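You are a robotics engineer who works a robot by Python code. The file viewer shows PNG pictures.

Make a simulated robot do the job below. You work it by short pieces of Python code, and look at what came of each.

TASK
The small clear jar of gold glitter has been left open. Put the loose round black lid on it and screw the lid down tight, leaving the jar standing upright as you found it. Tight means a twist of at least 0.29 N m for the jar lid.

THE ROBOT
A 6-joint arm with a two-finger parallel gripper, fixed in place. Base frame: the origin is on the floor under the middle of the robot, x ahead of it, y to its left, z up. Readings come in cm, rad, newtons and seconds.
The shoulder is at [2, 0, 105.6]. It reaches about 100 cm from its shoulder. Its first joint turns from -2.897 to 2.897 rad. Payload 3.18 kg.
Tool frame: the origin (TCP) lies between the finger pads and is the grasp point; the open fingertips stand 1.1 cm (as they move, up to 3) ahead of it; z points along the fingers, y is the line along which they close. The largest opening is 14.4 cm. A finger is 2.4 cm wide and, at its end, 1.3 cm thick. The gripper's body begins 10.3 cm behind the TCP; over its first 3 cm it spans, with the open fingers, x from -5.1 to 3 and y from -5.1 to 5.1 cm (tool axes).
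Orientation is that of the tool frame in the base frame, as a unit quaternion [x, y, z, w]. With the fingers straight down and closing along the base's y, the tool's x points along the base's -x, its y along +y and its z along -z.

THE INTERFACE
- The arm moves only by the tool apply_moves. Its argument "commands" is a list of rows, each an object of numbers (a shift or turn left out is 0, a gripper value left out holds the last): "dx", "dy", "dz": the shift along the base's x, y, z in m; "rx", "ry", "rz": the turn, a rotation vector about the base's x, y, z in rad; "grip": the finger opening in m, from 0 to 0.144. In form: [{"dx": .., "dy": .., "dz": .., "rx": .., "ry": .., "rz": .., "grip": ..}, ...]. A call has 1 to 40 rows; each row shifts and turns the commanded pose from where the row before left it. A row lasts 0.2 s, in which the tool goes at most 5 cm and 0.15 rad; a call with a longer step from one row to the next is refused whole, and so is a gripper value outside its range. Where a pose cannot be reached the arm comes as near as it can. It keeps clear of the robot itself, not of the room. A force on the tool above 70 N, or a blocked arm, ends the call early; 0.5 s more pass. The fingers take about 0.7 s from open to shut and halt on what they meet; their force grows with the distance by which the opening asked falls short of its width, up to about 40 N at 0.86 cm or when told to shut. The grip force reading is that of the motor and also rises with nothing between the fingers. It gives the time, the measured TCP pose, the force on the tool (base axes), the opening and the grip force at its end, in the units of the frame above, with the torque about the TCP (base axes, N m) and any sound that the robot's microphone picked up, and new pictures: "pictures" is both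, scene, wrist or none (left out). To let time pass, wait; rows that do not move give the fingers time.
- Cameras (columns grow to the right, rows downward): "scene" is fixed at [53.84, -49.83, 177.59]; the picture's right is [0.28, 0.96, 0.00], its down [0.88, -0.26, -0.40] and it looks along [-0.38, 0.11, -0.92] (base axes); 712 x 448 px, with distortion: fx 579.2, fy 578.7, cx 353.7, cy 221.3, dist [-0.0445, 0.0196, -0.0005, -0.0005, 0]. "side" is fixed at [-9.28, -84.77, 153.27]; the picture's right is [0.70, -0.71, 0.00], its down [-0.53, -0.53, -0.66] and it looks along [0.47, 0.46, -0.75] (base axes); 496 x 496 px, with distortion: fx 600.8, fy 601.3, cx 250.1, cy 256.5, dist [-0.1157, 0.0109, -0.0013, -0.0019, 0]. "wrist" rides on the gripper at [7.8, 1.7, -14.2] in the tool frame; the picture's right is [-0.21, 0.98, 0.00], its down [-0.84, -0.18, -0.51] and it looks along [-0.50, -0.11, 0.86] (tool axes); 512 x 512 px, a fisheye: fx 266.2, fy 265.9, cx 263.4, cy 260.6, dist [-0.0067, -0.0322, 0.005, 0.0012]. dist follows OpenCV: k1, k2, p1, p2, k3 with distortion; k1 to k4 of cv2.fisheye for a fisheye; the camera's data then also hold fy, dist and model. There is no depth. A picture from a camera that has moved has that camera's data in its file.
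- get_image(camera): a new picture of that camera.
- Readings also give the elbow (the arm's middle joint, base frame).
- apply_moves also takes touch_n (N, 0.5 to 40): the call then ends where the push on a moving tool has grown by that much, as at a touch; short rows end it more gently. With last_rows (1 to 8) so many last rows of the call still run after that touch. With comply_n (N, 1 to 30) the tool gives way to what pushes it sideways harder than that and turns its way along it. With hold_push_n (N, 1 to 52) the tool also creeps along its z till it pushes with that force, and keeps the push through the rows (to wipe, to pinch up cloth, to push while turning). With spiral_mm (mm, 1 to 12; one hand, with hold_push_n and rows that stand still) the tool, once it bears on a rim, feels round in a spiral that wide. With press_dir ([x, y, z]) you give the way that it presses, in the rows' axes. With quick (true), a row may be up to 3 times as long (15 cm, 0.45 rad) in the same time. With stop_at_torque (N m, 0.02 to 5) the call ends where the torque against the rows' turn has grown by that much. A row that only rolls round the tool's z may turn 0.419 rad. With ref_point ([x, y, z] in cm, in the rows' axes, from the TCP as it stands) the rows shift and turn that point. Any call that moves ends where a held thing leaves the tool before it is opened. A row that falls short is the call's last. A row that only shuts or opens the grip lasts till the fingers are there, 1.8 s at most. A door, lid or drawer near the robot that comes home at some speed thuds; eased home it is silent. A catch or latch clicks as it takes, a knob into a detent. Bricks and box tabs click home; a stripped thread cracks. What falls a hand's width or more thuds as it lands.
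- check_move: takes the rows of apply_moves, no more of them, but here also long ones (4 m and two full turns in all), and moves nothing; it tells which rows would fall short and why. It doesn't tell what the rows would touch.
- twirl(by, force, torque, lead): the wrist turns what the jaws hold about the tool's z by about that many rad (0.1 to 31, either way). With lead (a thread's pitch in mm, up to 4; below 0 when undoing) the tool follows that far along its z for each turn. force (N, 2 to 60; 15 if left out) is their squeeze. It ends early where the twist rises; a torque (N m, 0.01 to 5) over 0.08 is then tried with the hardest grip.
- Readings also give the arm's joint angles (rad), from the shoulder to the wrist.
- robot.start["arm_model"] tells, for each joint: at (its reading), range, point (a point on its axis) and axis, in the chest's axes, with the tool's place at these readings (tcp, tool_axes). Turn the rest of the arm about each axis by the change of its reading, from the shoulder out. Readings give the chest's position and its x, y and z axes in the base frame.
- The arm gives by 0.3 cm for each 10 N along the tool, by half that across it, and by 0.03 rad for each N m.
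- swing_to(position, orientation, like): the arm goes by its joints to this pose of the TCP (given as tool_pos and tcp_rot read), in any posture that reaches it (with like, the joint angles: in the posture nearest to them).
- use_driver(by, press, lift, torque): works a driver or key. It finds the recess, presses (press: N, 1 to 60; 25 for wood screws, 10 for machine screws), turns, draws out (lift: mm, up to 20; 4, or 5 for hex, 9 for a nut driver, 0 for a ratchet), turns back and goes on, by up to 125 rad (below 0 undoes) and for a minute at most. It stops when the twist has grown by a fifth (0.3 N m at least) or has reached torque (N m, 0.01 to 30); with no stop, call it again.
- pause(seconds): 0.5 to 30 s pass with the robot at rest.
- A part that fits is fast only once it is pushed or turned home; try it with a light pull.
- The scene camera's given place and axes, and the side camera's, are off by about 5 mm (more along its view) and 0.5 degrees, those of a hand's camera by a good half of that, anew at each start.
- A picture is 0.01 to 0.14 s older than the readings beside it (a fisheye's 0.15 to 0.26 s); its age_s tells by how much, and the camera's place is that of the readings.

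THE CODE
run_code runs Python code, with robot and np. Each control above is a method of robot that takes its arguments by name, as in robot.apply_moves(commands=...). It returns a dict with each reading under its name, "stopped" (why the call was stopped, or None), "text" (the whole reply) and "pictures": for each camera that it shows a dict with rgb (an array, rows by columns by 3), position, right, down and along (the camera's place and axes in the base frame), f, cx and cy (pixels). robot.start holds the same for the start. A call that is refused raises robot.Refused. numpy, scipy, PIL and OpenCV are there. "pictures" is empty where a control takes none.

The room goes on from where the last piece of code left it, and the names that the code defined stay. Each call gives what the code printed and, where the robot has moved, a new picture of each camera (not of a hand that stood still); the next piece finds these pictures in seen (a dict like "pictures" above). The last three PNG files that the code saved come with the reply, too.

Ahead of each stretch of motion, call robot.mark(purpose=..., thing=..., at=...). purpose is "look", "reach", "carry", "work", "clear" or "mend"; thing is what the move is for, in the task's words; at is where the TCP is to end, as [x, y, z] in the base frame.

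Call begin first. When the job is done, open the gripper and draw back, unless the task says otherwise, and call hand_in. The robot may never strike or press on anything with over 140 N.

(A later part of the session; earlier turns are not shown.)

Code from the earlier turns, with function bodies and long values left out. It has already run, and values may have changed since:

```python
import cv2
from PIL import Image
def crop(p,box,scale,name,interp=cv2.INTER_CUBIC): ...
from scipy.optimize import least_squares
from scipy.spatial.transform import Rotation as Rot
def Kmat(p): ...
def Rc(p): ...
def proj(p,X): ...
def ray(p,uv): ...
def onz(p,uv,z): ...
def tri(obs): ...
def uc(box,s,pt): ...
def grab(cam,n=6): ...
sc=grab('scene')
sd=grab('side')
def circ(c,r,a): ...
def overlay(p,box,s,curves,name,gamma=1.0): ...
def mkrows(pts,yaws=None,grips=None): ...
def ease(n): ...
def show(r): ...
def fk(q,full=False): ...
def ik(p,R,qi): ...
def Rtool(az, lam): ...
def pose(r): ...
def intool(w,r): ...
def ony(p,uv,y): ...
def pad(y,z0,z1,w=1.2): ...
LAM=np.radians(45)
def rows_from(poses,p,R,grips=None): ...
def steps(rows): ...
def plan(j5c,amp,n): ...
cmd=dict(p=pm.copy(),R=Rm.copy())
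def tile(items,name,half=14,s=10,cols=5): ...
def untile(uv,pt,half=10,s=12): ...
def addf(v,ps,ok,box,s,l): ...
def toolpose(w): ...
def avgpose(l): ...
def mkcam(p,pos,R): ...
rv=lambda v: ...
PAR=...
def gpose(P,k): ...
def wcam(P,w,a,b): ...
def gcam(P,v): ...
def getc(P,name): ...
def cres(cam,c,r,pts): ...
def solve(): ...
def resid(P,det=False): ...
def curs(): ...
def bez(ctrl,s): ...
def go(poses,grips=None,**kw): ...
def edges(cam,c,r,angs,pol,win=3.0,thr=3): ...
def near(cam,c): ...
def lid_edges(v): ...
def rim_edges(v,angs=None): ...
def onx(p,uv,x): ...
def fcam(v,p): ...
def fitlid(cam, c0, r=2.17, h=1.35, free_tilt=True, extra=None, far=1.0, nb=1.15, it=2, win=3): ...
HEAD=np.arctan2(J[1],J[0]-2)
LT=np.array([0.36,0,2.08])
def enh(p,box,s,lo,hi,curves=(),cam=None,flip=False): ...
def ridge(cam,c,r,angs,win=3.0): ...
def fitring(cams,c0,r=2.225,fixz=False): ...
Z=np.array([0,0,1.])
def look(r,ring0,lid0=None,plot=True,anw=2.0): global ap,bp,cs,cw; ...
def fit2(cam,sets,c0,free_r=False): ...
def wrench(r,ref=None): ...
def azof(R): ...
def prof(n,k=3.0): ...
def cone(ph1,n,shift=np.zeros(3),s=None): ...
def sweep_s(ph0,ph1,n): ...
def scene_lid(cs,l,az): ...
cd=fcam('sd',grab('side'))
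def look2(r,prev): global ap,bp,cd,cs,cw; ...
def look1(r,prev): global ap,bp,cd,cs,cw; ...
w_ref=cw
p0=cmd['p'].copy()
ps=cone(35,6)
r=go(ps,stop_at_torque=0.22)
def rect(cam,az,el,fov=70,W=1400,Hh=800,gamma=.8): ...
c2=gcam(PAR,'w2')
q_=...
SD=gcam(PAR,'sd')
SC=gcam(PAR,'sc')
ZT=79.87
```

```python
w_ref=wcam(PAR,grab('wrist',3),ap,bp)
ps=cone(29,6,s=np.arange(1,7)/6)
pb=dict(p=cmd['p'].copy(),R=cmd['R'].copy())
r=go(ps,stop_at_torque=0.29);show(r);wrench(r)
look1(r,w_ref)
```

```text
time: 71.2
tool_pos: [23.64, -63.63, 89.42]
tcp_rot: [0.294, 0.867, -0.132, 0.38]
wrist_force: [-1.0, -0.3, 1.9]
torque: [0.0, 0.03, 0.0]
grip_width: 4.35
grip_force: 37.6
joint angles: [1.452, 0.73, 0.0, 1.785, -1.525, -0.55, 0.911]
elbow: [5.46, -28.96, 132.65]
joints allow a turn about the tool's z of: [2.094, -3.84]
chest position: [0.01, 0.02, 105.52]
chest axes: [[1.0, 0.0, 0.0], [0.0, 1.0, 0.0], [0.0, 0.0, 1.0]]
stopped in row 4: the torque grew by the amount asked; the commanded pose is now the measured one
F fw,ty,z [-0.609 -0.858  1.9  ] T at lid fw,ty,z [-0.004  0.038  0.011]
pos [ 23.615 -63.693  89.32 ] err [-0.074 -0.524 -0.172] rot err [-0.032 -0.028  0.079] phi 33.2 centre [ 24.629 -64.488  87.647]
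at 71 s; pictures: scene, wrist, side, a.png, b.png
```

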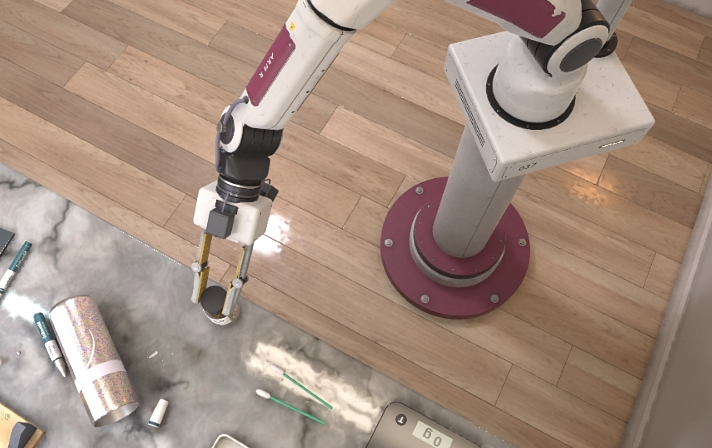

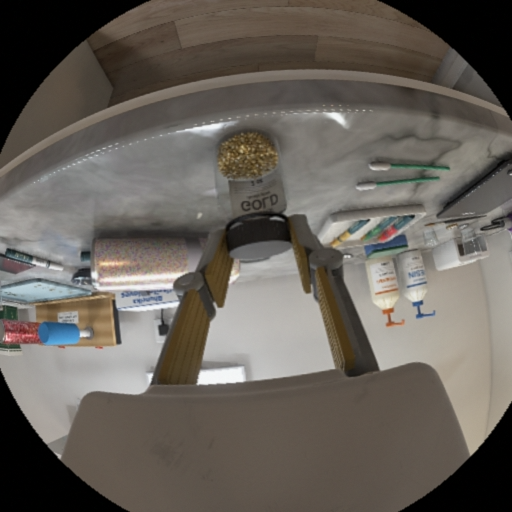

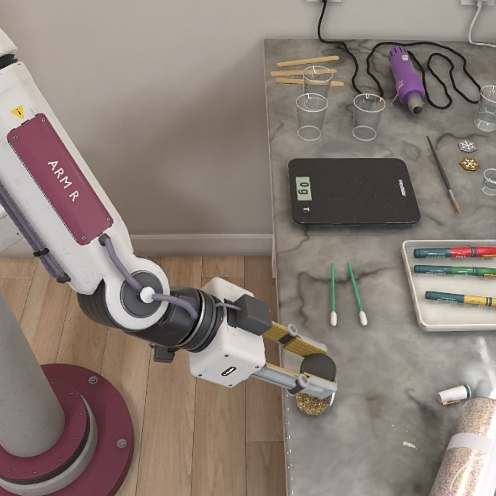

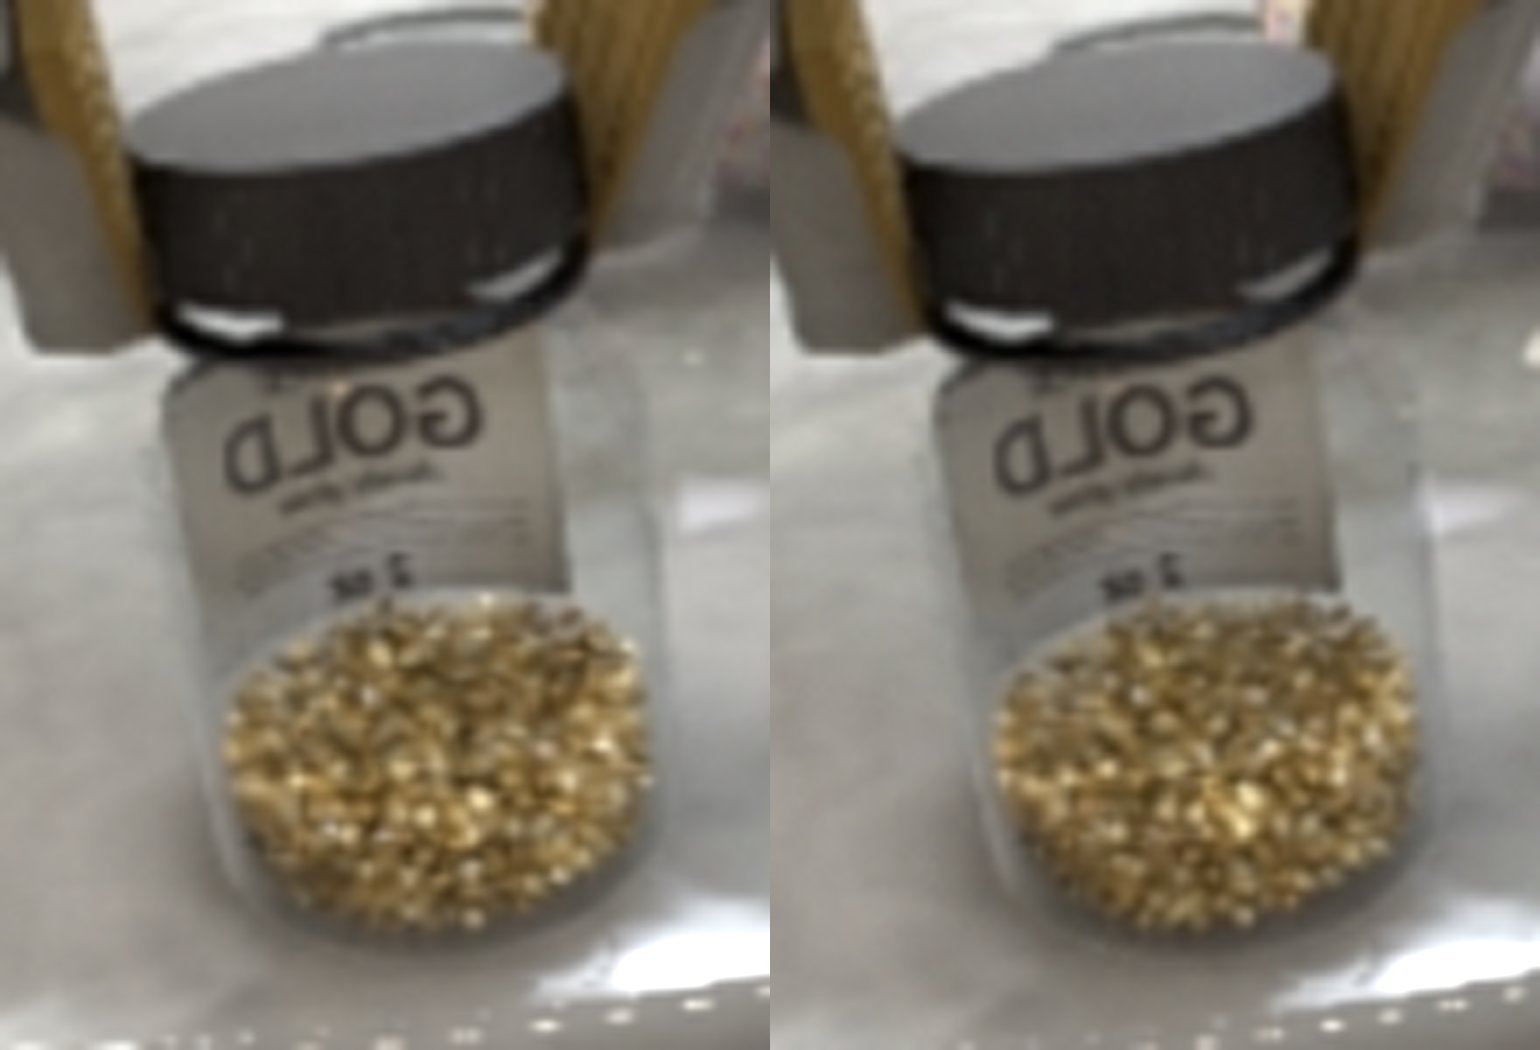

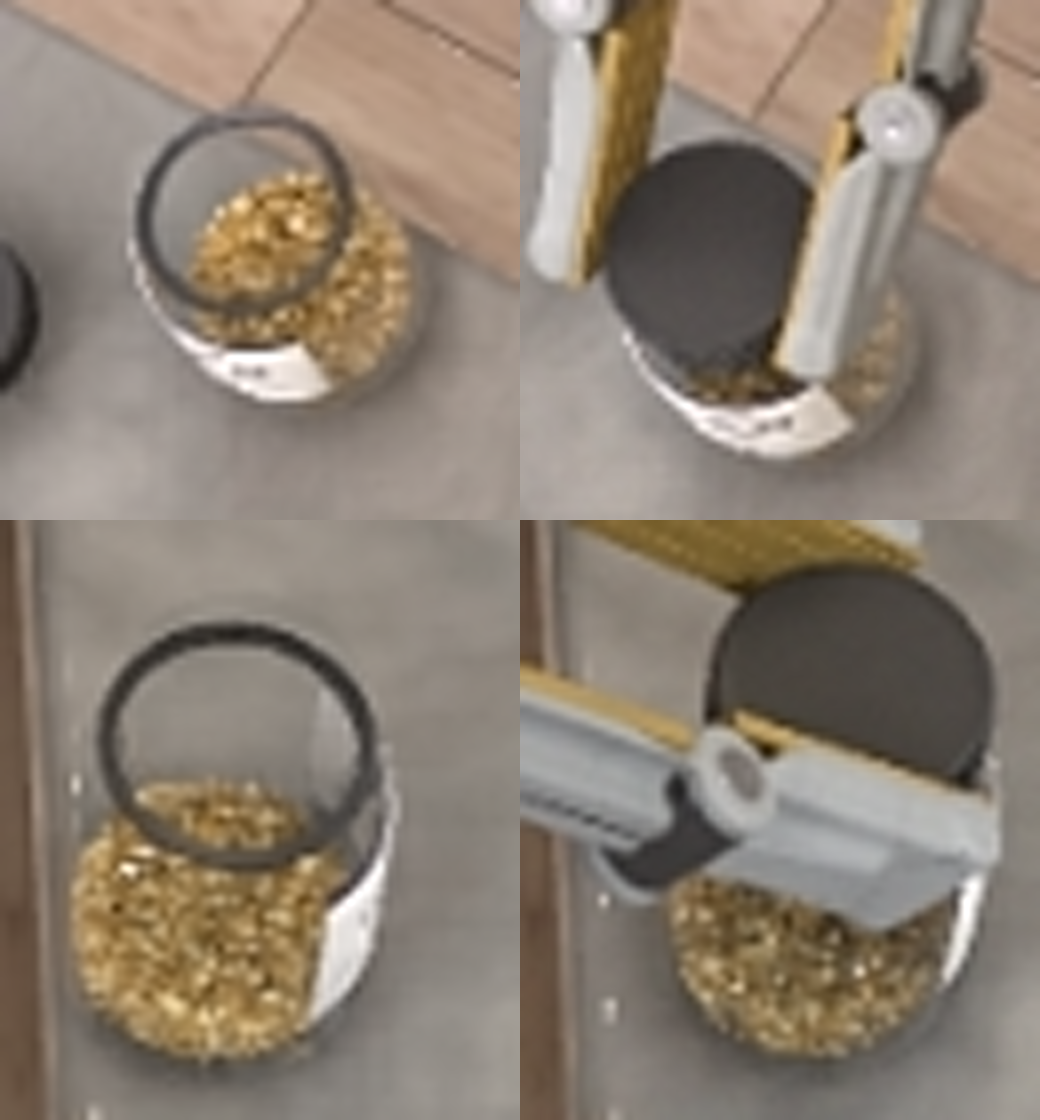

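```python
def lid_top(l,cams,parts):
    for it in range(2):
        E=[]
        for cam,(far,nr) in zip(cams,parts):
            a0=near(cam,l)
            if far is not None: E.append((cam,edges(cam,l,2.17,a0+np.pi+np.linspace(*far,14),1,2.5)))
            if nr is not None: E.append((cam,edges(cam,l,2.13,a0+np.linspace(*nr,10),-1,2,1)))
        o=least_squares(lambda x:np.concatenate([cres(c,x,2.17,p) for c,p in E if len(p)]+[[(x[2]-88.4)*3]]),l,loss='soft_l1',f_scale=.3);l=o.x
    print('lid top',l,np.sqrt((o.fun**2).mean()).round(2));return l
L=lid_top(np.array([24.6,-64.4,88.4]),[cs,cd],[((-1.1,0.0),(-1.2,-.2)),((-1.4,1.4),None)])
assert np.linalg.norm(L-[24.6,-64.4,88.4])<0.45
cmd.update(p=ap.copy(),R=bp.copy())
CORN=np.array([1.17,0,3.02])
c0=ap+bp@CORN;c1=np.array([L[0]+0.05,L[1]+0.05,88.85]);R1=Rtool(HEAD+np.radians(58),LAM);print(c0,c1)
from scipy.spatial.transform import Slerp
sl=Slerp([0,1],Rot.from_matrix([bp,R1]));poses=[(ap,bp)]
for t,u in zip(ease(8),np.r_[ease(5),1,1,1]):
    R=sl(t).as_matrix();poses.append((c0+(c1-c0)*u-R@CORN,R))
poses.append(poses[-1])
robot.mark(purpose='reach',thing='black lid',at=(poses[-1][0]-0.45*Z).round(2).tolist())
r=go(poses,[0.056]+[None]*8+[0.03]);show(r)
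look2(r,w_ref);print('corner',ap+bp@CORN)
```

```text
lid top [ 24.7   -64.508  88.471] 0.38
[ 24.738 -64.582  86.415] [ 24.75  -64.458  88.85 ]
time: 74.5
tool_pos: [23.44, -64.05, 91.71]
tcp_rot: [0.108, 0.918, -0.046, 0.38]
wrist_force: [0.3, 0.8, -0.2]
torque: [0.03, 0.06, -0.03]
grip_width: 2.99
grip_force: 0.0
joint angles: [1.517, 0.829, 0.0, 1.443, -2.117, -0.916, 1.176]
elbow: [3.7, -31.57, 129.61]
joints allow a turn about the tool's z of: [1.745, -4.189]
chest position: [0.01, 0.02, 105.52]
chest axes: [[1.0, 0.0, 0.0], [0.0, 1.0, 0.0], [0.0, 0.0, 1.0]]
pos [ 23.412 -64.121  91.703] err [-0.064  0.039 -0.11 ] rot err [-0.001  0.001 -0.004] phi 57.7 centre [ 24.593 -64.404  89.976]
corner [ 24.681 -64.426  88.739]
at 75 s; pictures: scene, wrist, side, a.png, b.png
```

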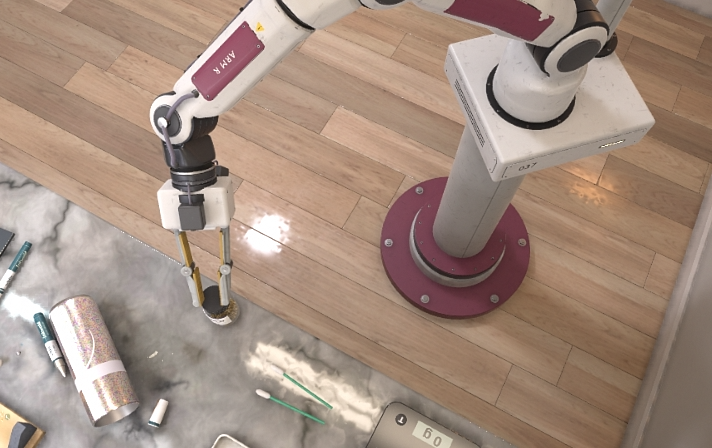

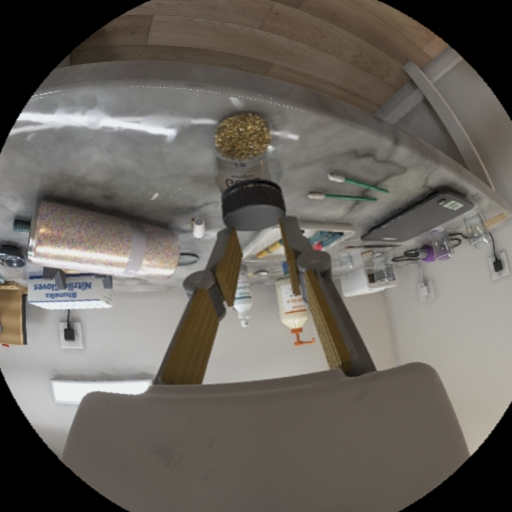

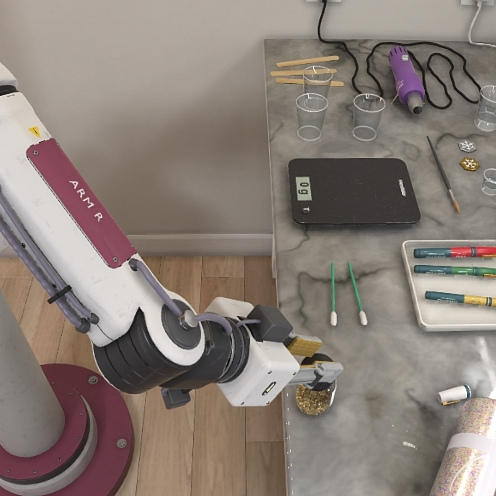

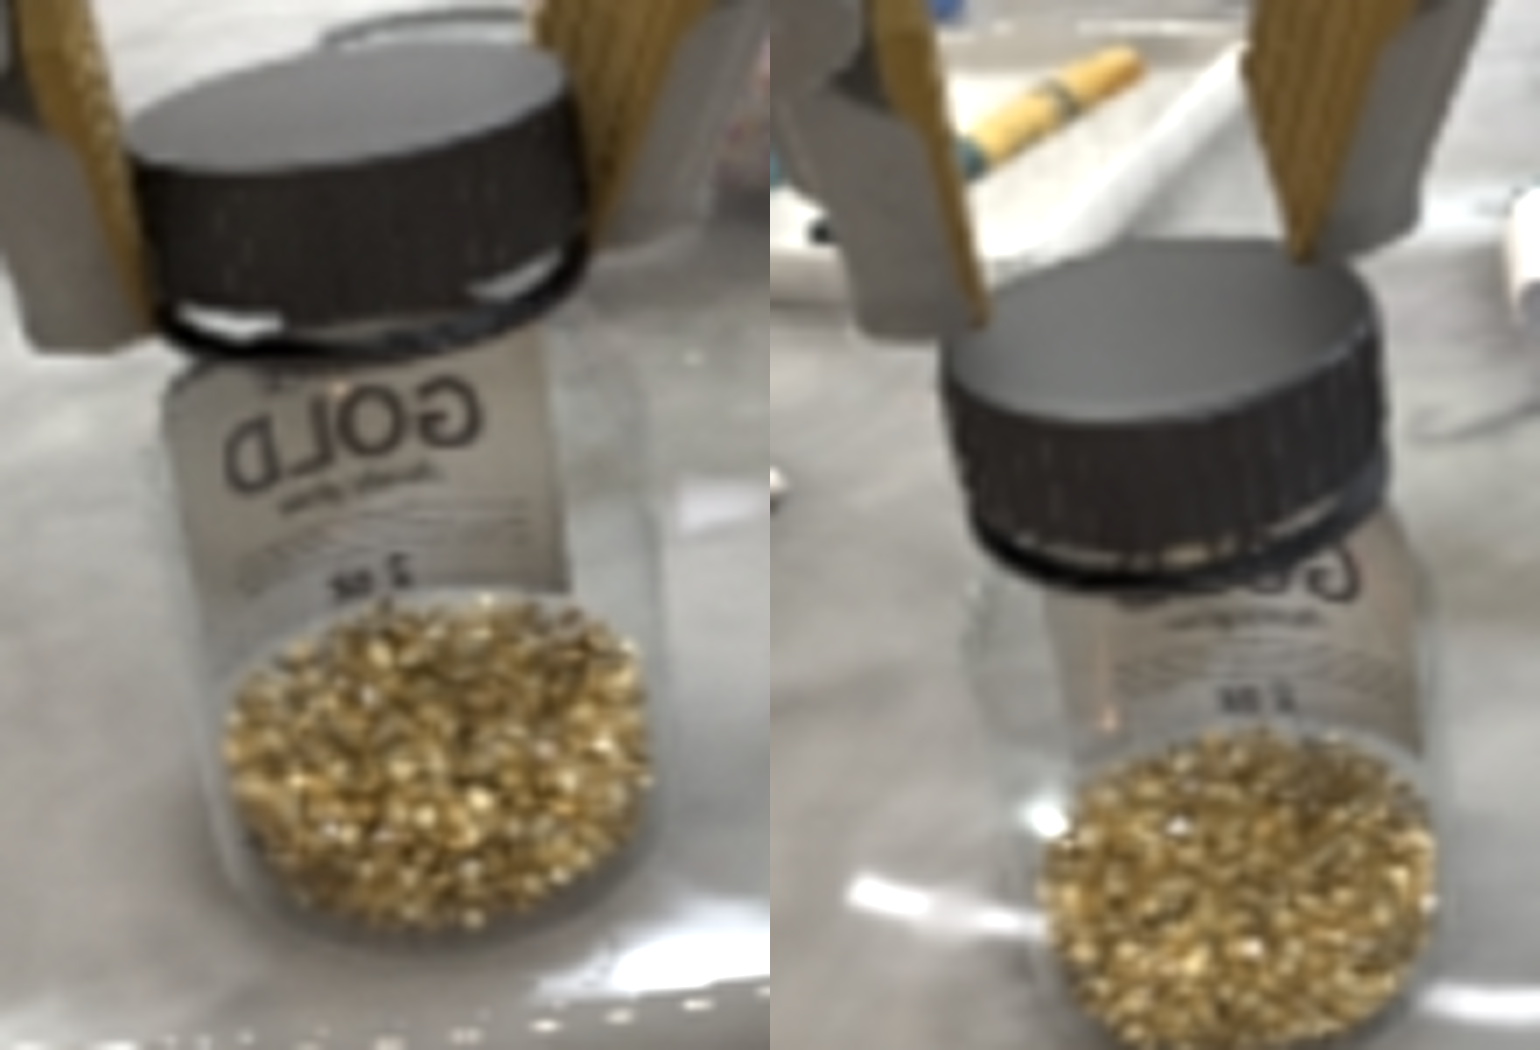

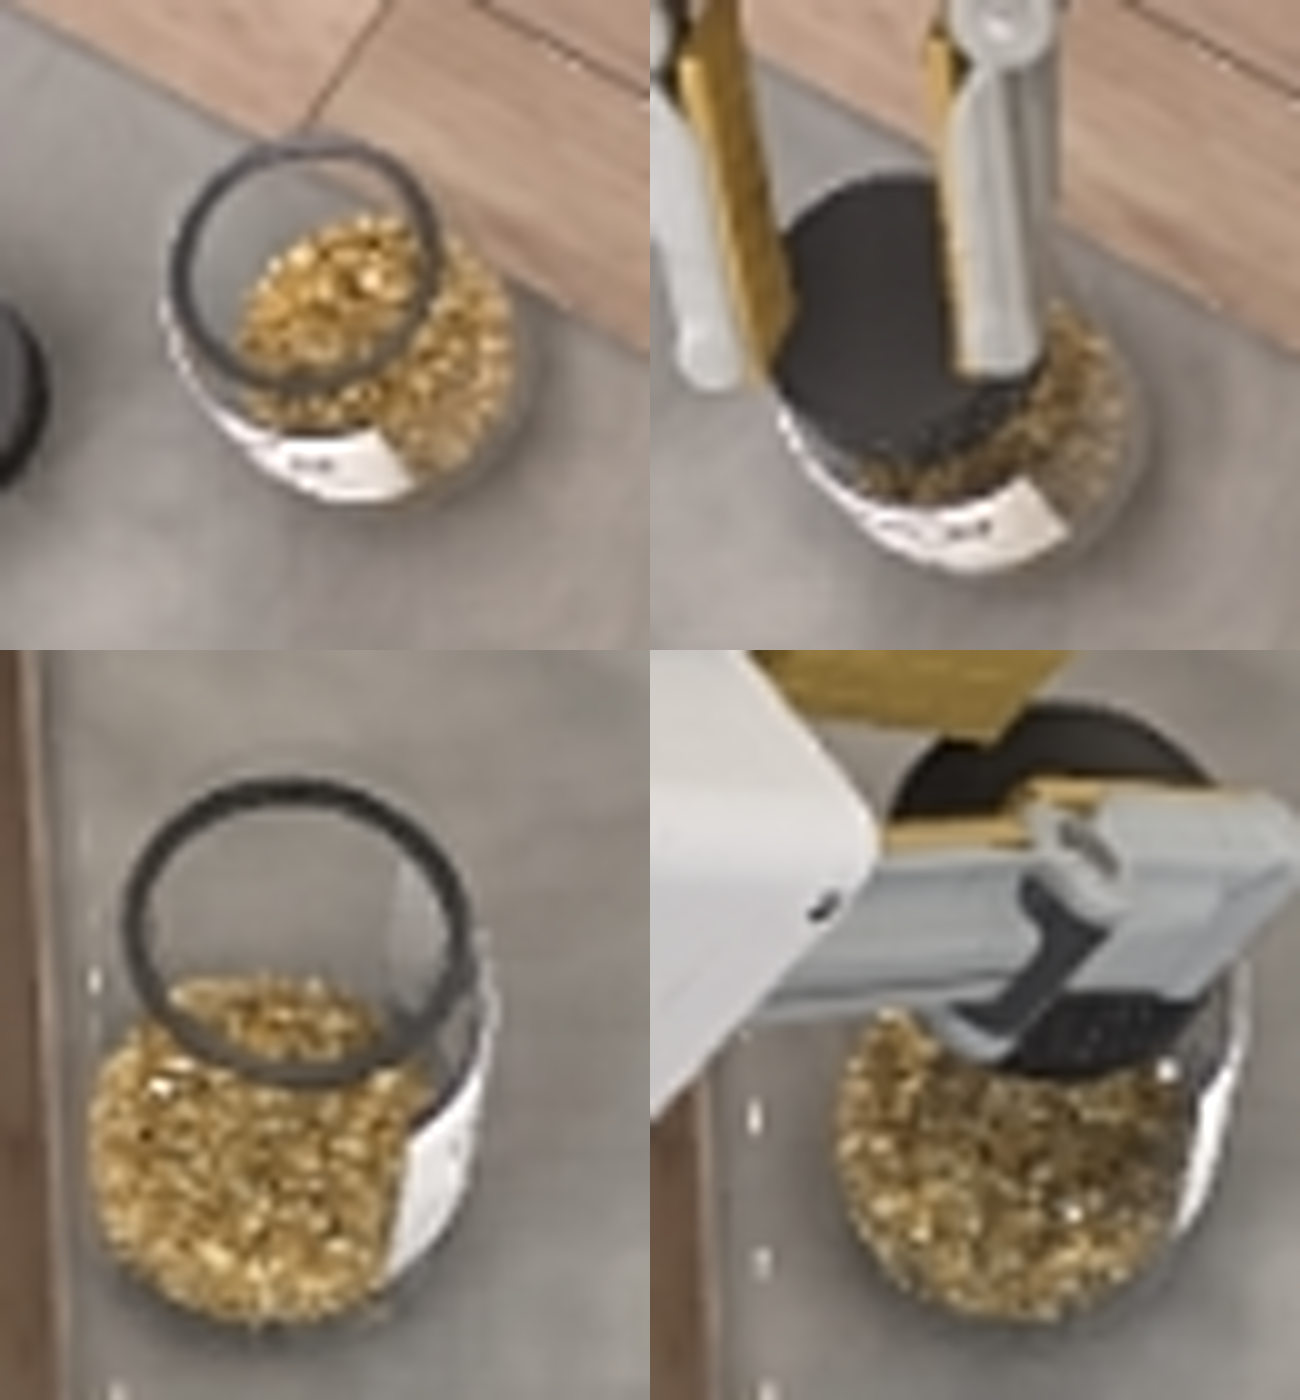

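```python
x,e,cv=fitlid(cw,L.copy());ty=bp[:,1];fw=np.cross(ty,Z);d=x[:3]-(ap+bp@CORN);print(x,e,'offset fw,ty,z',d@fw,d@ty,d[2])
dty=float(np.clip(d@ty,-.15,.15));dfw=float(np.clip(((L-ap-bp@CORN)@fw+d@fw)/2,-.1,.1))
w_ref=cw;R1=cmd['R'];p1=cmd['p']+dty*ty+dfw*fw
sh=np.array([0,0.08,0])
robot.mark(purpose='work',thing='black lid',at=(p1-0.35*Z).round(2).tolist())
r=go([(p1-.15*Z,R1),(p1-.3*Z,R1),(p1-.42*Z,R1)]);wrench(r,CORN)
p1=cmd['p'].copy()
r=go([(p1+sh*min(1,(i+1)/3),R1) for i in range(7)],hold_push_n=50,press_dir=[0,0,-1]);show(r);wrench(r,CORN)
def look1(r,prev):
    global cw,cs,cd,ap,bp
    w=grab('wrist',2);ap,bp=avgpose([pose(r),toolpose(w)]);cw=wcam(PAR,w,ap,bp);cs=fcam('sc',grab('scene',1));cd=fcam('sd',grab('side',1))
    print('pos',ap,'err',ap-cmd['p'],'rot err',Rot.from_matrix(bp@cmd['R'].T).as_rotvec(),'phi',np.degrees(azof(bp)-HEAD).round(1),'corner',ap+bp@CORN)
    Image.fromarray(np.hstack([enh(p,(197,105,307,255),7,0,200,flip=True) for p in (prev,cw)])).save('a.png')
    Image.fromarray(np.vstack([np.hstack([enh(p,(190,268,255,333),8,0,255) for p in (sc,cs)]),np.hstack([enh(p,(277,348,342,423),8,0,255) for p in (sd,cd)])])).save('b.png')
look1(r,w_ref)
```

```text
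[ 24.701 -64.53   88.459   0.025  -0.009] 0.7268893028762052 offset fw,ty,z 0.04321764455983208 -0.09623726615111758 -0.279428832018084
F fw,ty,z [-0.171 -0.155  3.7  ] T at lid fw,ty,z [0.043 0.011 0.052]
time: 76.8
tool_pos: [23.48, -64.25, 91.51]
tcp_rot: [0.105, 0.911, -0.047, 0.396]
wrist_force: [0.8, 4.4, 50.3]
mean force: [1.57, 3.86, 46.84]
torque: [0.26, -0.73, 0.07]
grip_width: 3.07
grip_force: 1.4
joint angles: [1.527, 0.848, 0.0, 1.438, -2.07, -0.93, 1.131]
elbow: [3.44, -31.99, 128.51]
joints allow a turn about the tool's z of: [1.745, -4.014]
chest position: [-0.05, 0.06, 105.5]
chest axes: [[1.0, 0.0, 0.0003], [0.0, 1.0, -0.0009], [-0.0003, 0.0009, 1.0]]
F fw,ty,z [-0.227  4.342 50.3  ] T at lid fw,ty,z [0.293 0.052 0.007]
pos [ 23.447 -64.287  91.437] err [-0.046 -0.103  0.044] rot err [-0.01  -0.033 -0.   ] phi 57.9 corner [ 24.819 -64.613  88.521]
at 77 s; pictures: scene, wrist, side, a.png, b.png
```

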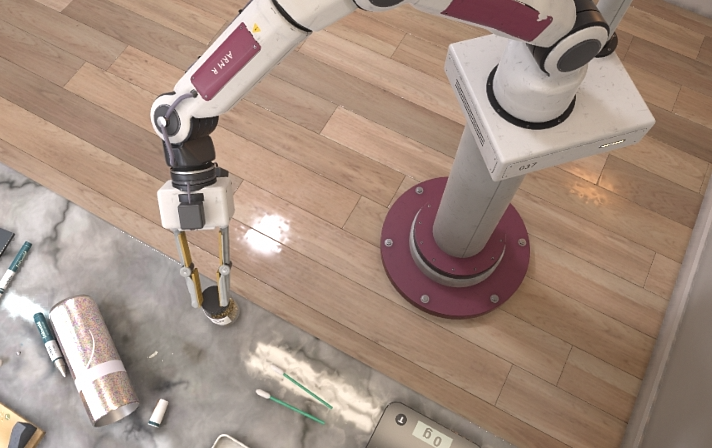

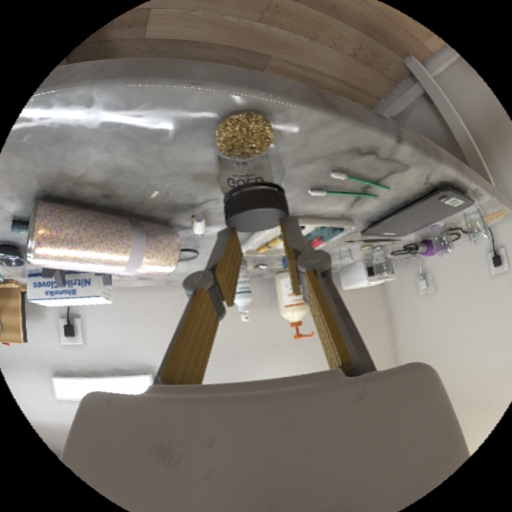

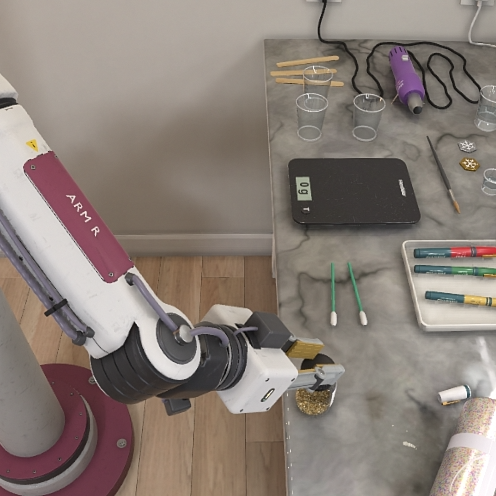

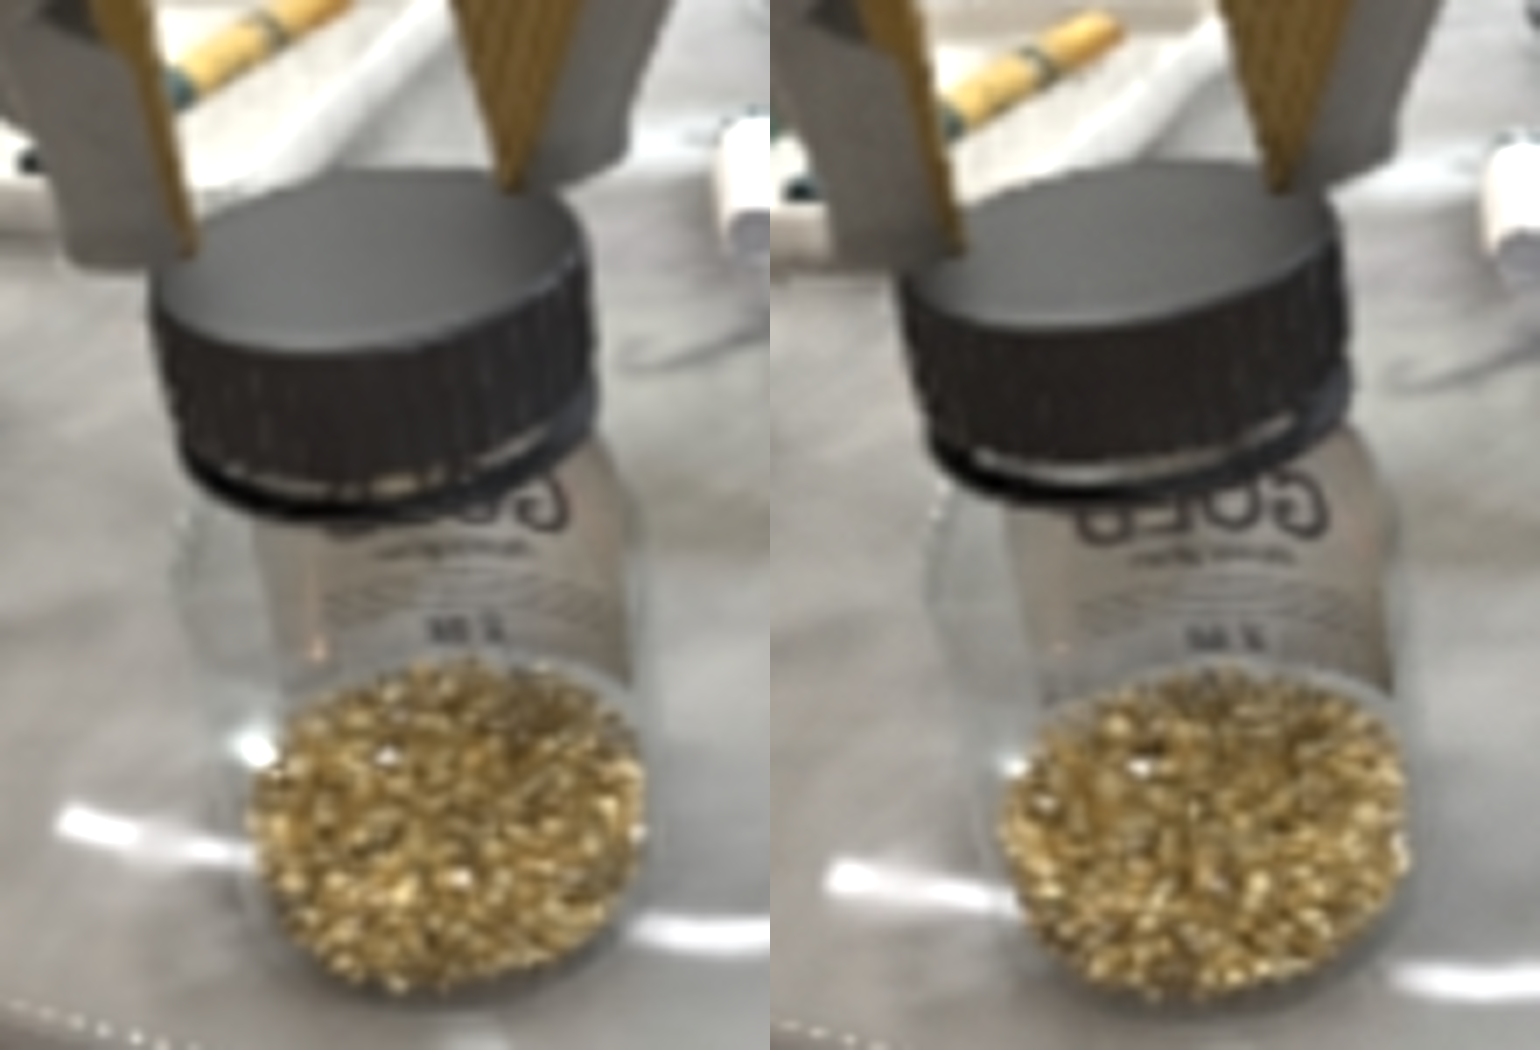

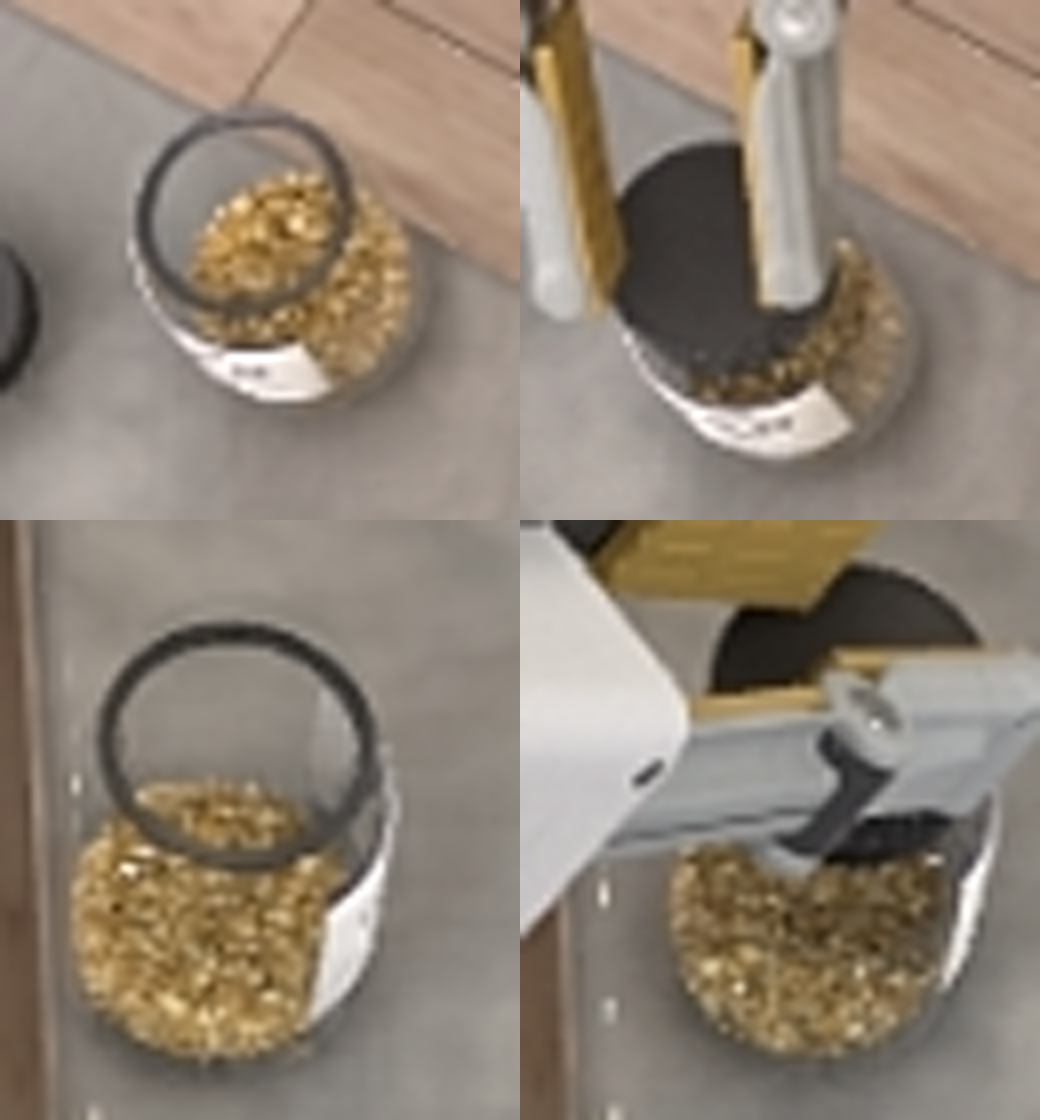

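```python
p1=cmd['p'].copy();sh=np.array([0,0.05,0])
r=go([(p1+(sh-0.42*Z)*t,R1) for t in(.5,1)]);wrench(r,CORN);print(r['torque'],r['stopped'])
assert r['stopped'] is None and 55<r['wrist_force'][2]<64
w_ref=grab('wrist',1)
LT_side=LT.copy();LT=CORN.copy()
ps=cone(43,10)
robot.mark(purpose='work',thing='black lid',at=(ps[-1][0]+0.45*Z).round(2).tolist())
r=go(ps,stop_at_torque=0.36);show(r);wrench(r,CORN)
look1(r,w_ref)
```

```text
F fw,ty,z [-1.883  4.726 57.6  ] T at lid fw,ty,z [ 0.337  0.025 -0.01 ]
[0.29, -0.83, 0.06] None
time: 81.5
tool_pos: [23.52, -64.04, 91.43]
tcp_rot: [0.216, 0.889, -0.098, 0.393]
wrist_force: [0.4, 2.1, 56.6]
torque: [-0.18, -0.8, 0.27]
grip_width: 3.06
grip_force: 3.3
joint angles: [1.496, 0.756, 0.0, 1.651, -1.824, -0.705, 1.066]
elbow: [4.23, -29.6, 131.77]
joints allow a turn about the tool's z of: [1.92, -4.014]
chest position: [-0.05, 0.06, 105.5]
chest axes: [[1.0, 0.0, 0.0003], [0.0, 1.0, -0.001], [-0.0003, 0.001, 1.0]]
F fw,ty,z [-0.612  1.796 56.6  ] T at lid fw,ty,z [0.157 0.009 0.24 ]
pos [ 23.433 -64.141  91.303] err [-0.18  -0.327  0.33 ] rot err [-0.026 -0.04   0.013] phi 43.5 corner [ 24.712 -64.818  88.406]
at 81 s; pictures: scene, wrist, side, a.png, b.png
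```

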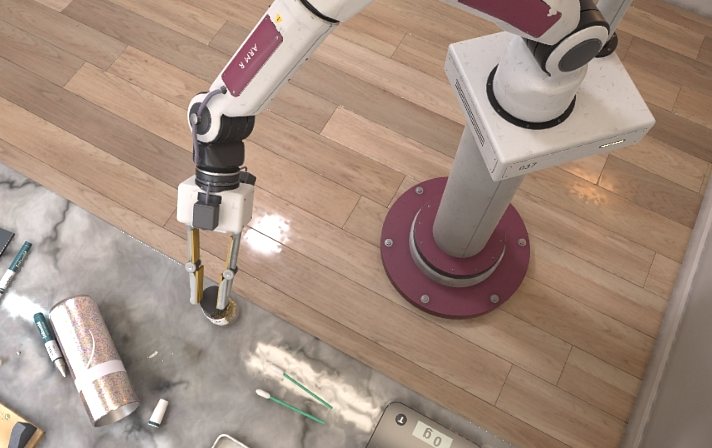

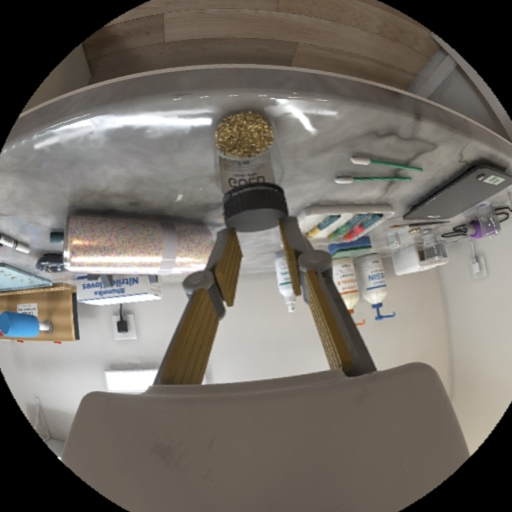

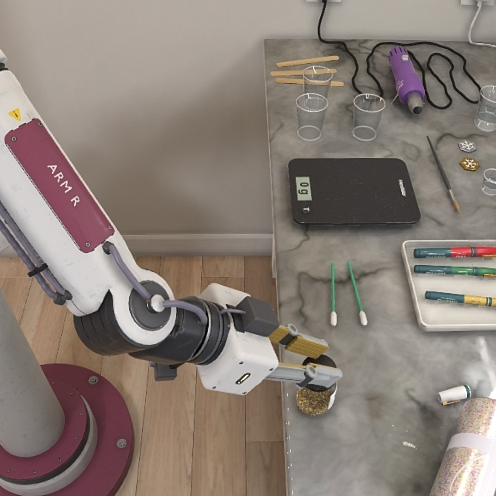

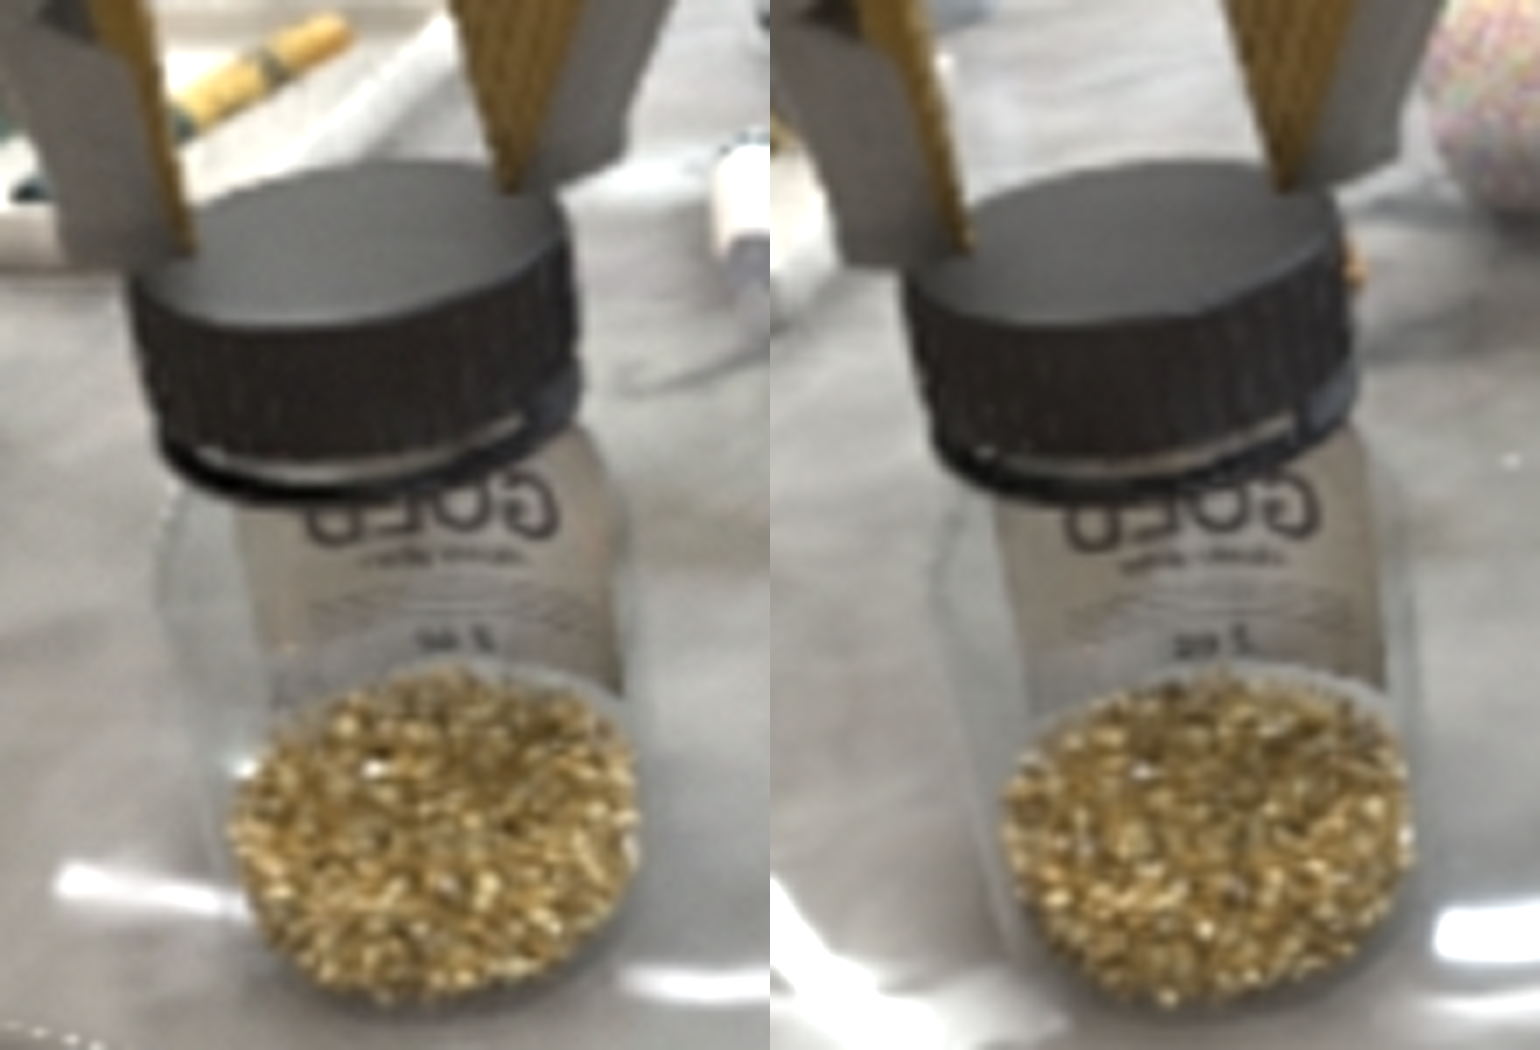

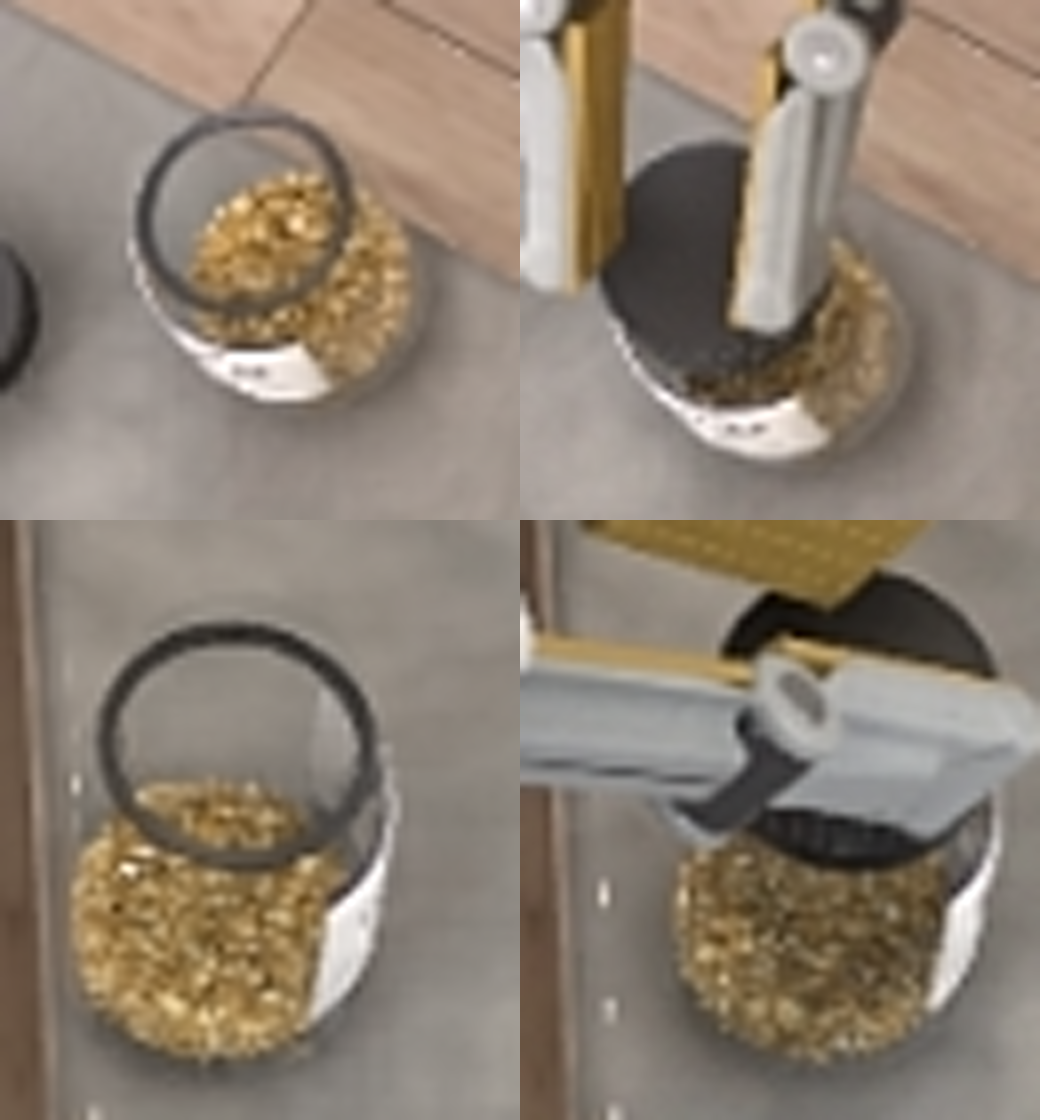

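```python
p1=cmd['p'].copy();Rn=cmd['R'];sh=np.array([0,0.05,0])
r=go([(p1+(sh-0.36*Z)*t,Rn) for t in(.5,1,1,1,1,1)]);wrench(r,CORN);print(r['torque'],r.get('mean force'),r['stopped'])
assert r['stopped'] is None and 58<r['wrist_force'][2]<66.5
w_ref=grab('wrist',1)
ps=cone(36,6,s=np.arange(1,7)/6)
robot.mark(purpose='work',thing='black lid',at=(ps[-1][0]+0.7*Z).round(2).tolist())
r=go(ps,stop_at_torque=0.34);show(r);wrench(r,CORN)
look1(r,w_ref)
```

```text
F fw,ty,z [-1.135  2.576 62.1  ] T at lid fw,ty,z [0.217 0.04  0.01 ]
[-0.13, -0.87, 0.05] [-0.03, 3.7, 62.32] None
time: 83.8
tool_pos: [23.6, -64.1, 91.54]
tcp_rot: [0.23, 0.883, -0.105, 0.396]
wrist_force: [-0.9, 1.4, 5.4]
torque: [0.01, -0.05, 0.03]
grip_width: 3.0
grip_force: 0.3
joint angles: [1.492, 0.745, 0.0, 1.677, -1.772, -0.686, 1.042]
elbow: [4.41, -29.51, 132.08]
joints allow a turn about the tool's z of: [1.92, -4.014]
chest position: [-0.0, 0.03, 105.61]
chest axes: [[1.0, 0.0, 0.0001], [0.0, 1.0, -0.0001], [-0.0001, 0.0001, 1.0]]
stopped in row 3: the torque grew by the amount asked; the commanded pose is now the measured one
F fw,ty,z [-1.47   0.763  5.4  ] T at lid fw,ty,z [ 0.011 -0.001  0.019]
pos [ 23.542 -64.169  91.457] err [-0.155 -0.541  0.844] rot err [-0.034 -0.048  0.104] phi 41.8 corner [ 24.829 -64.9    88.576]
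at 84 s; pictures: scene, wrist, side, a.png, b.png
```

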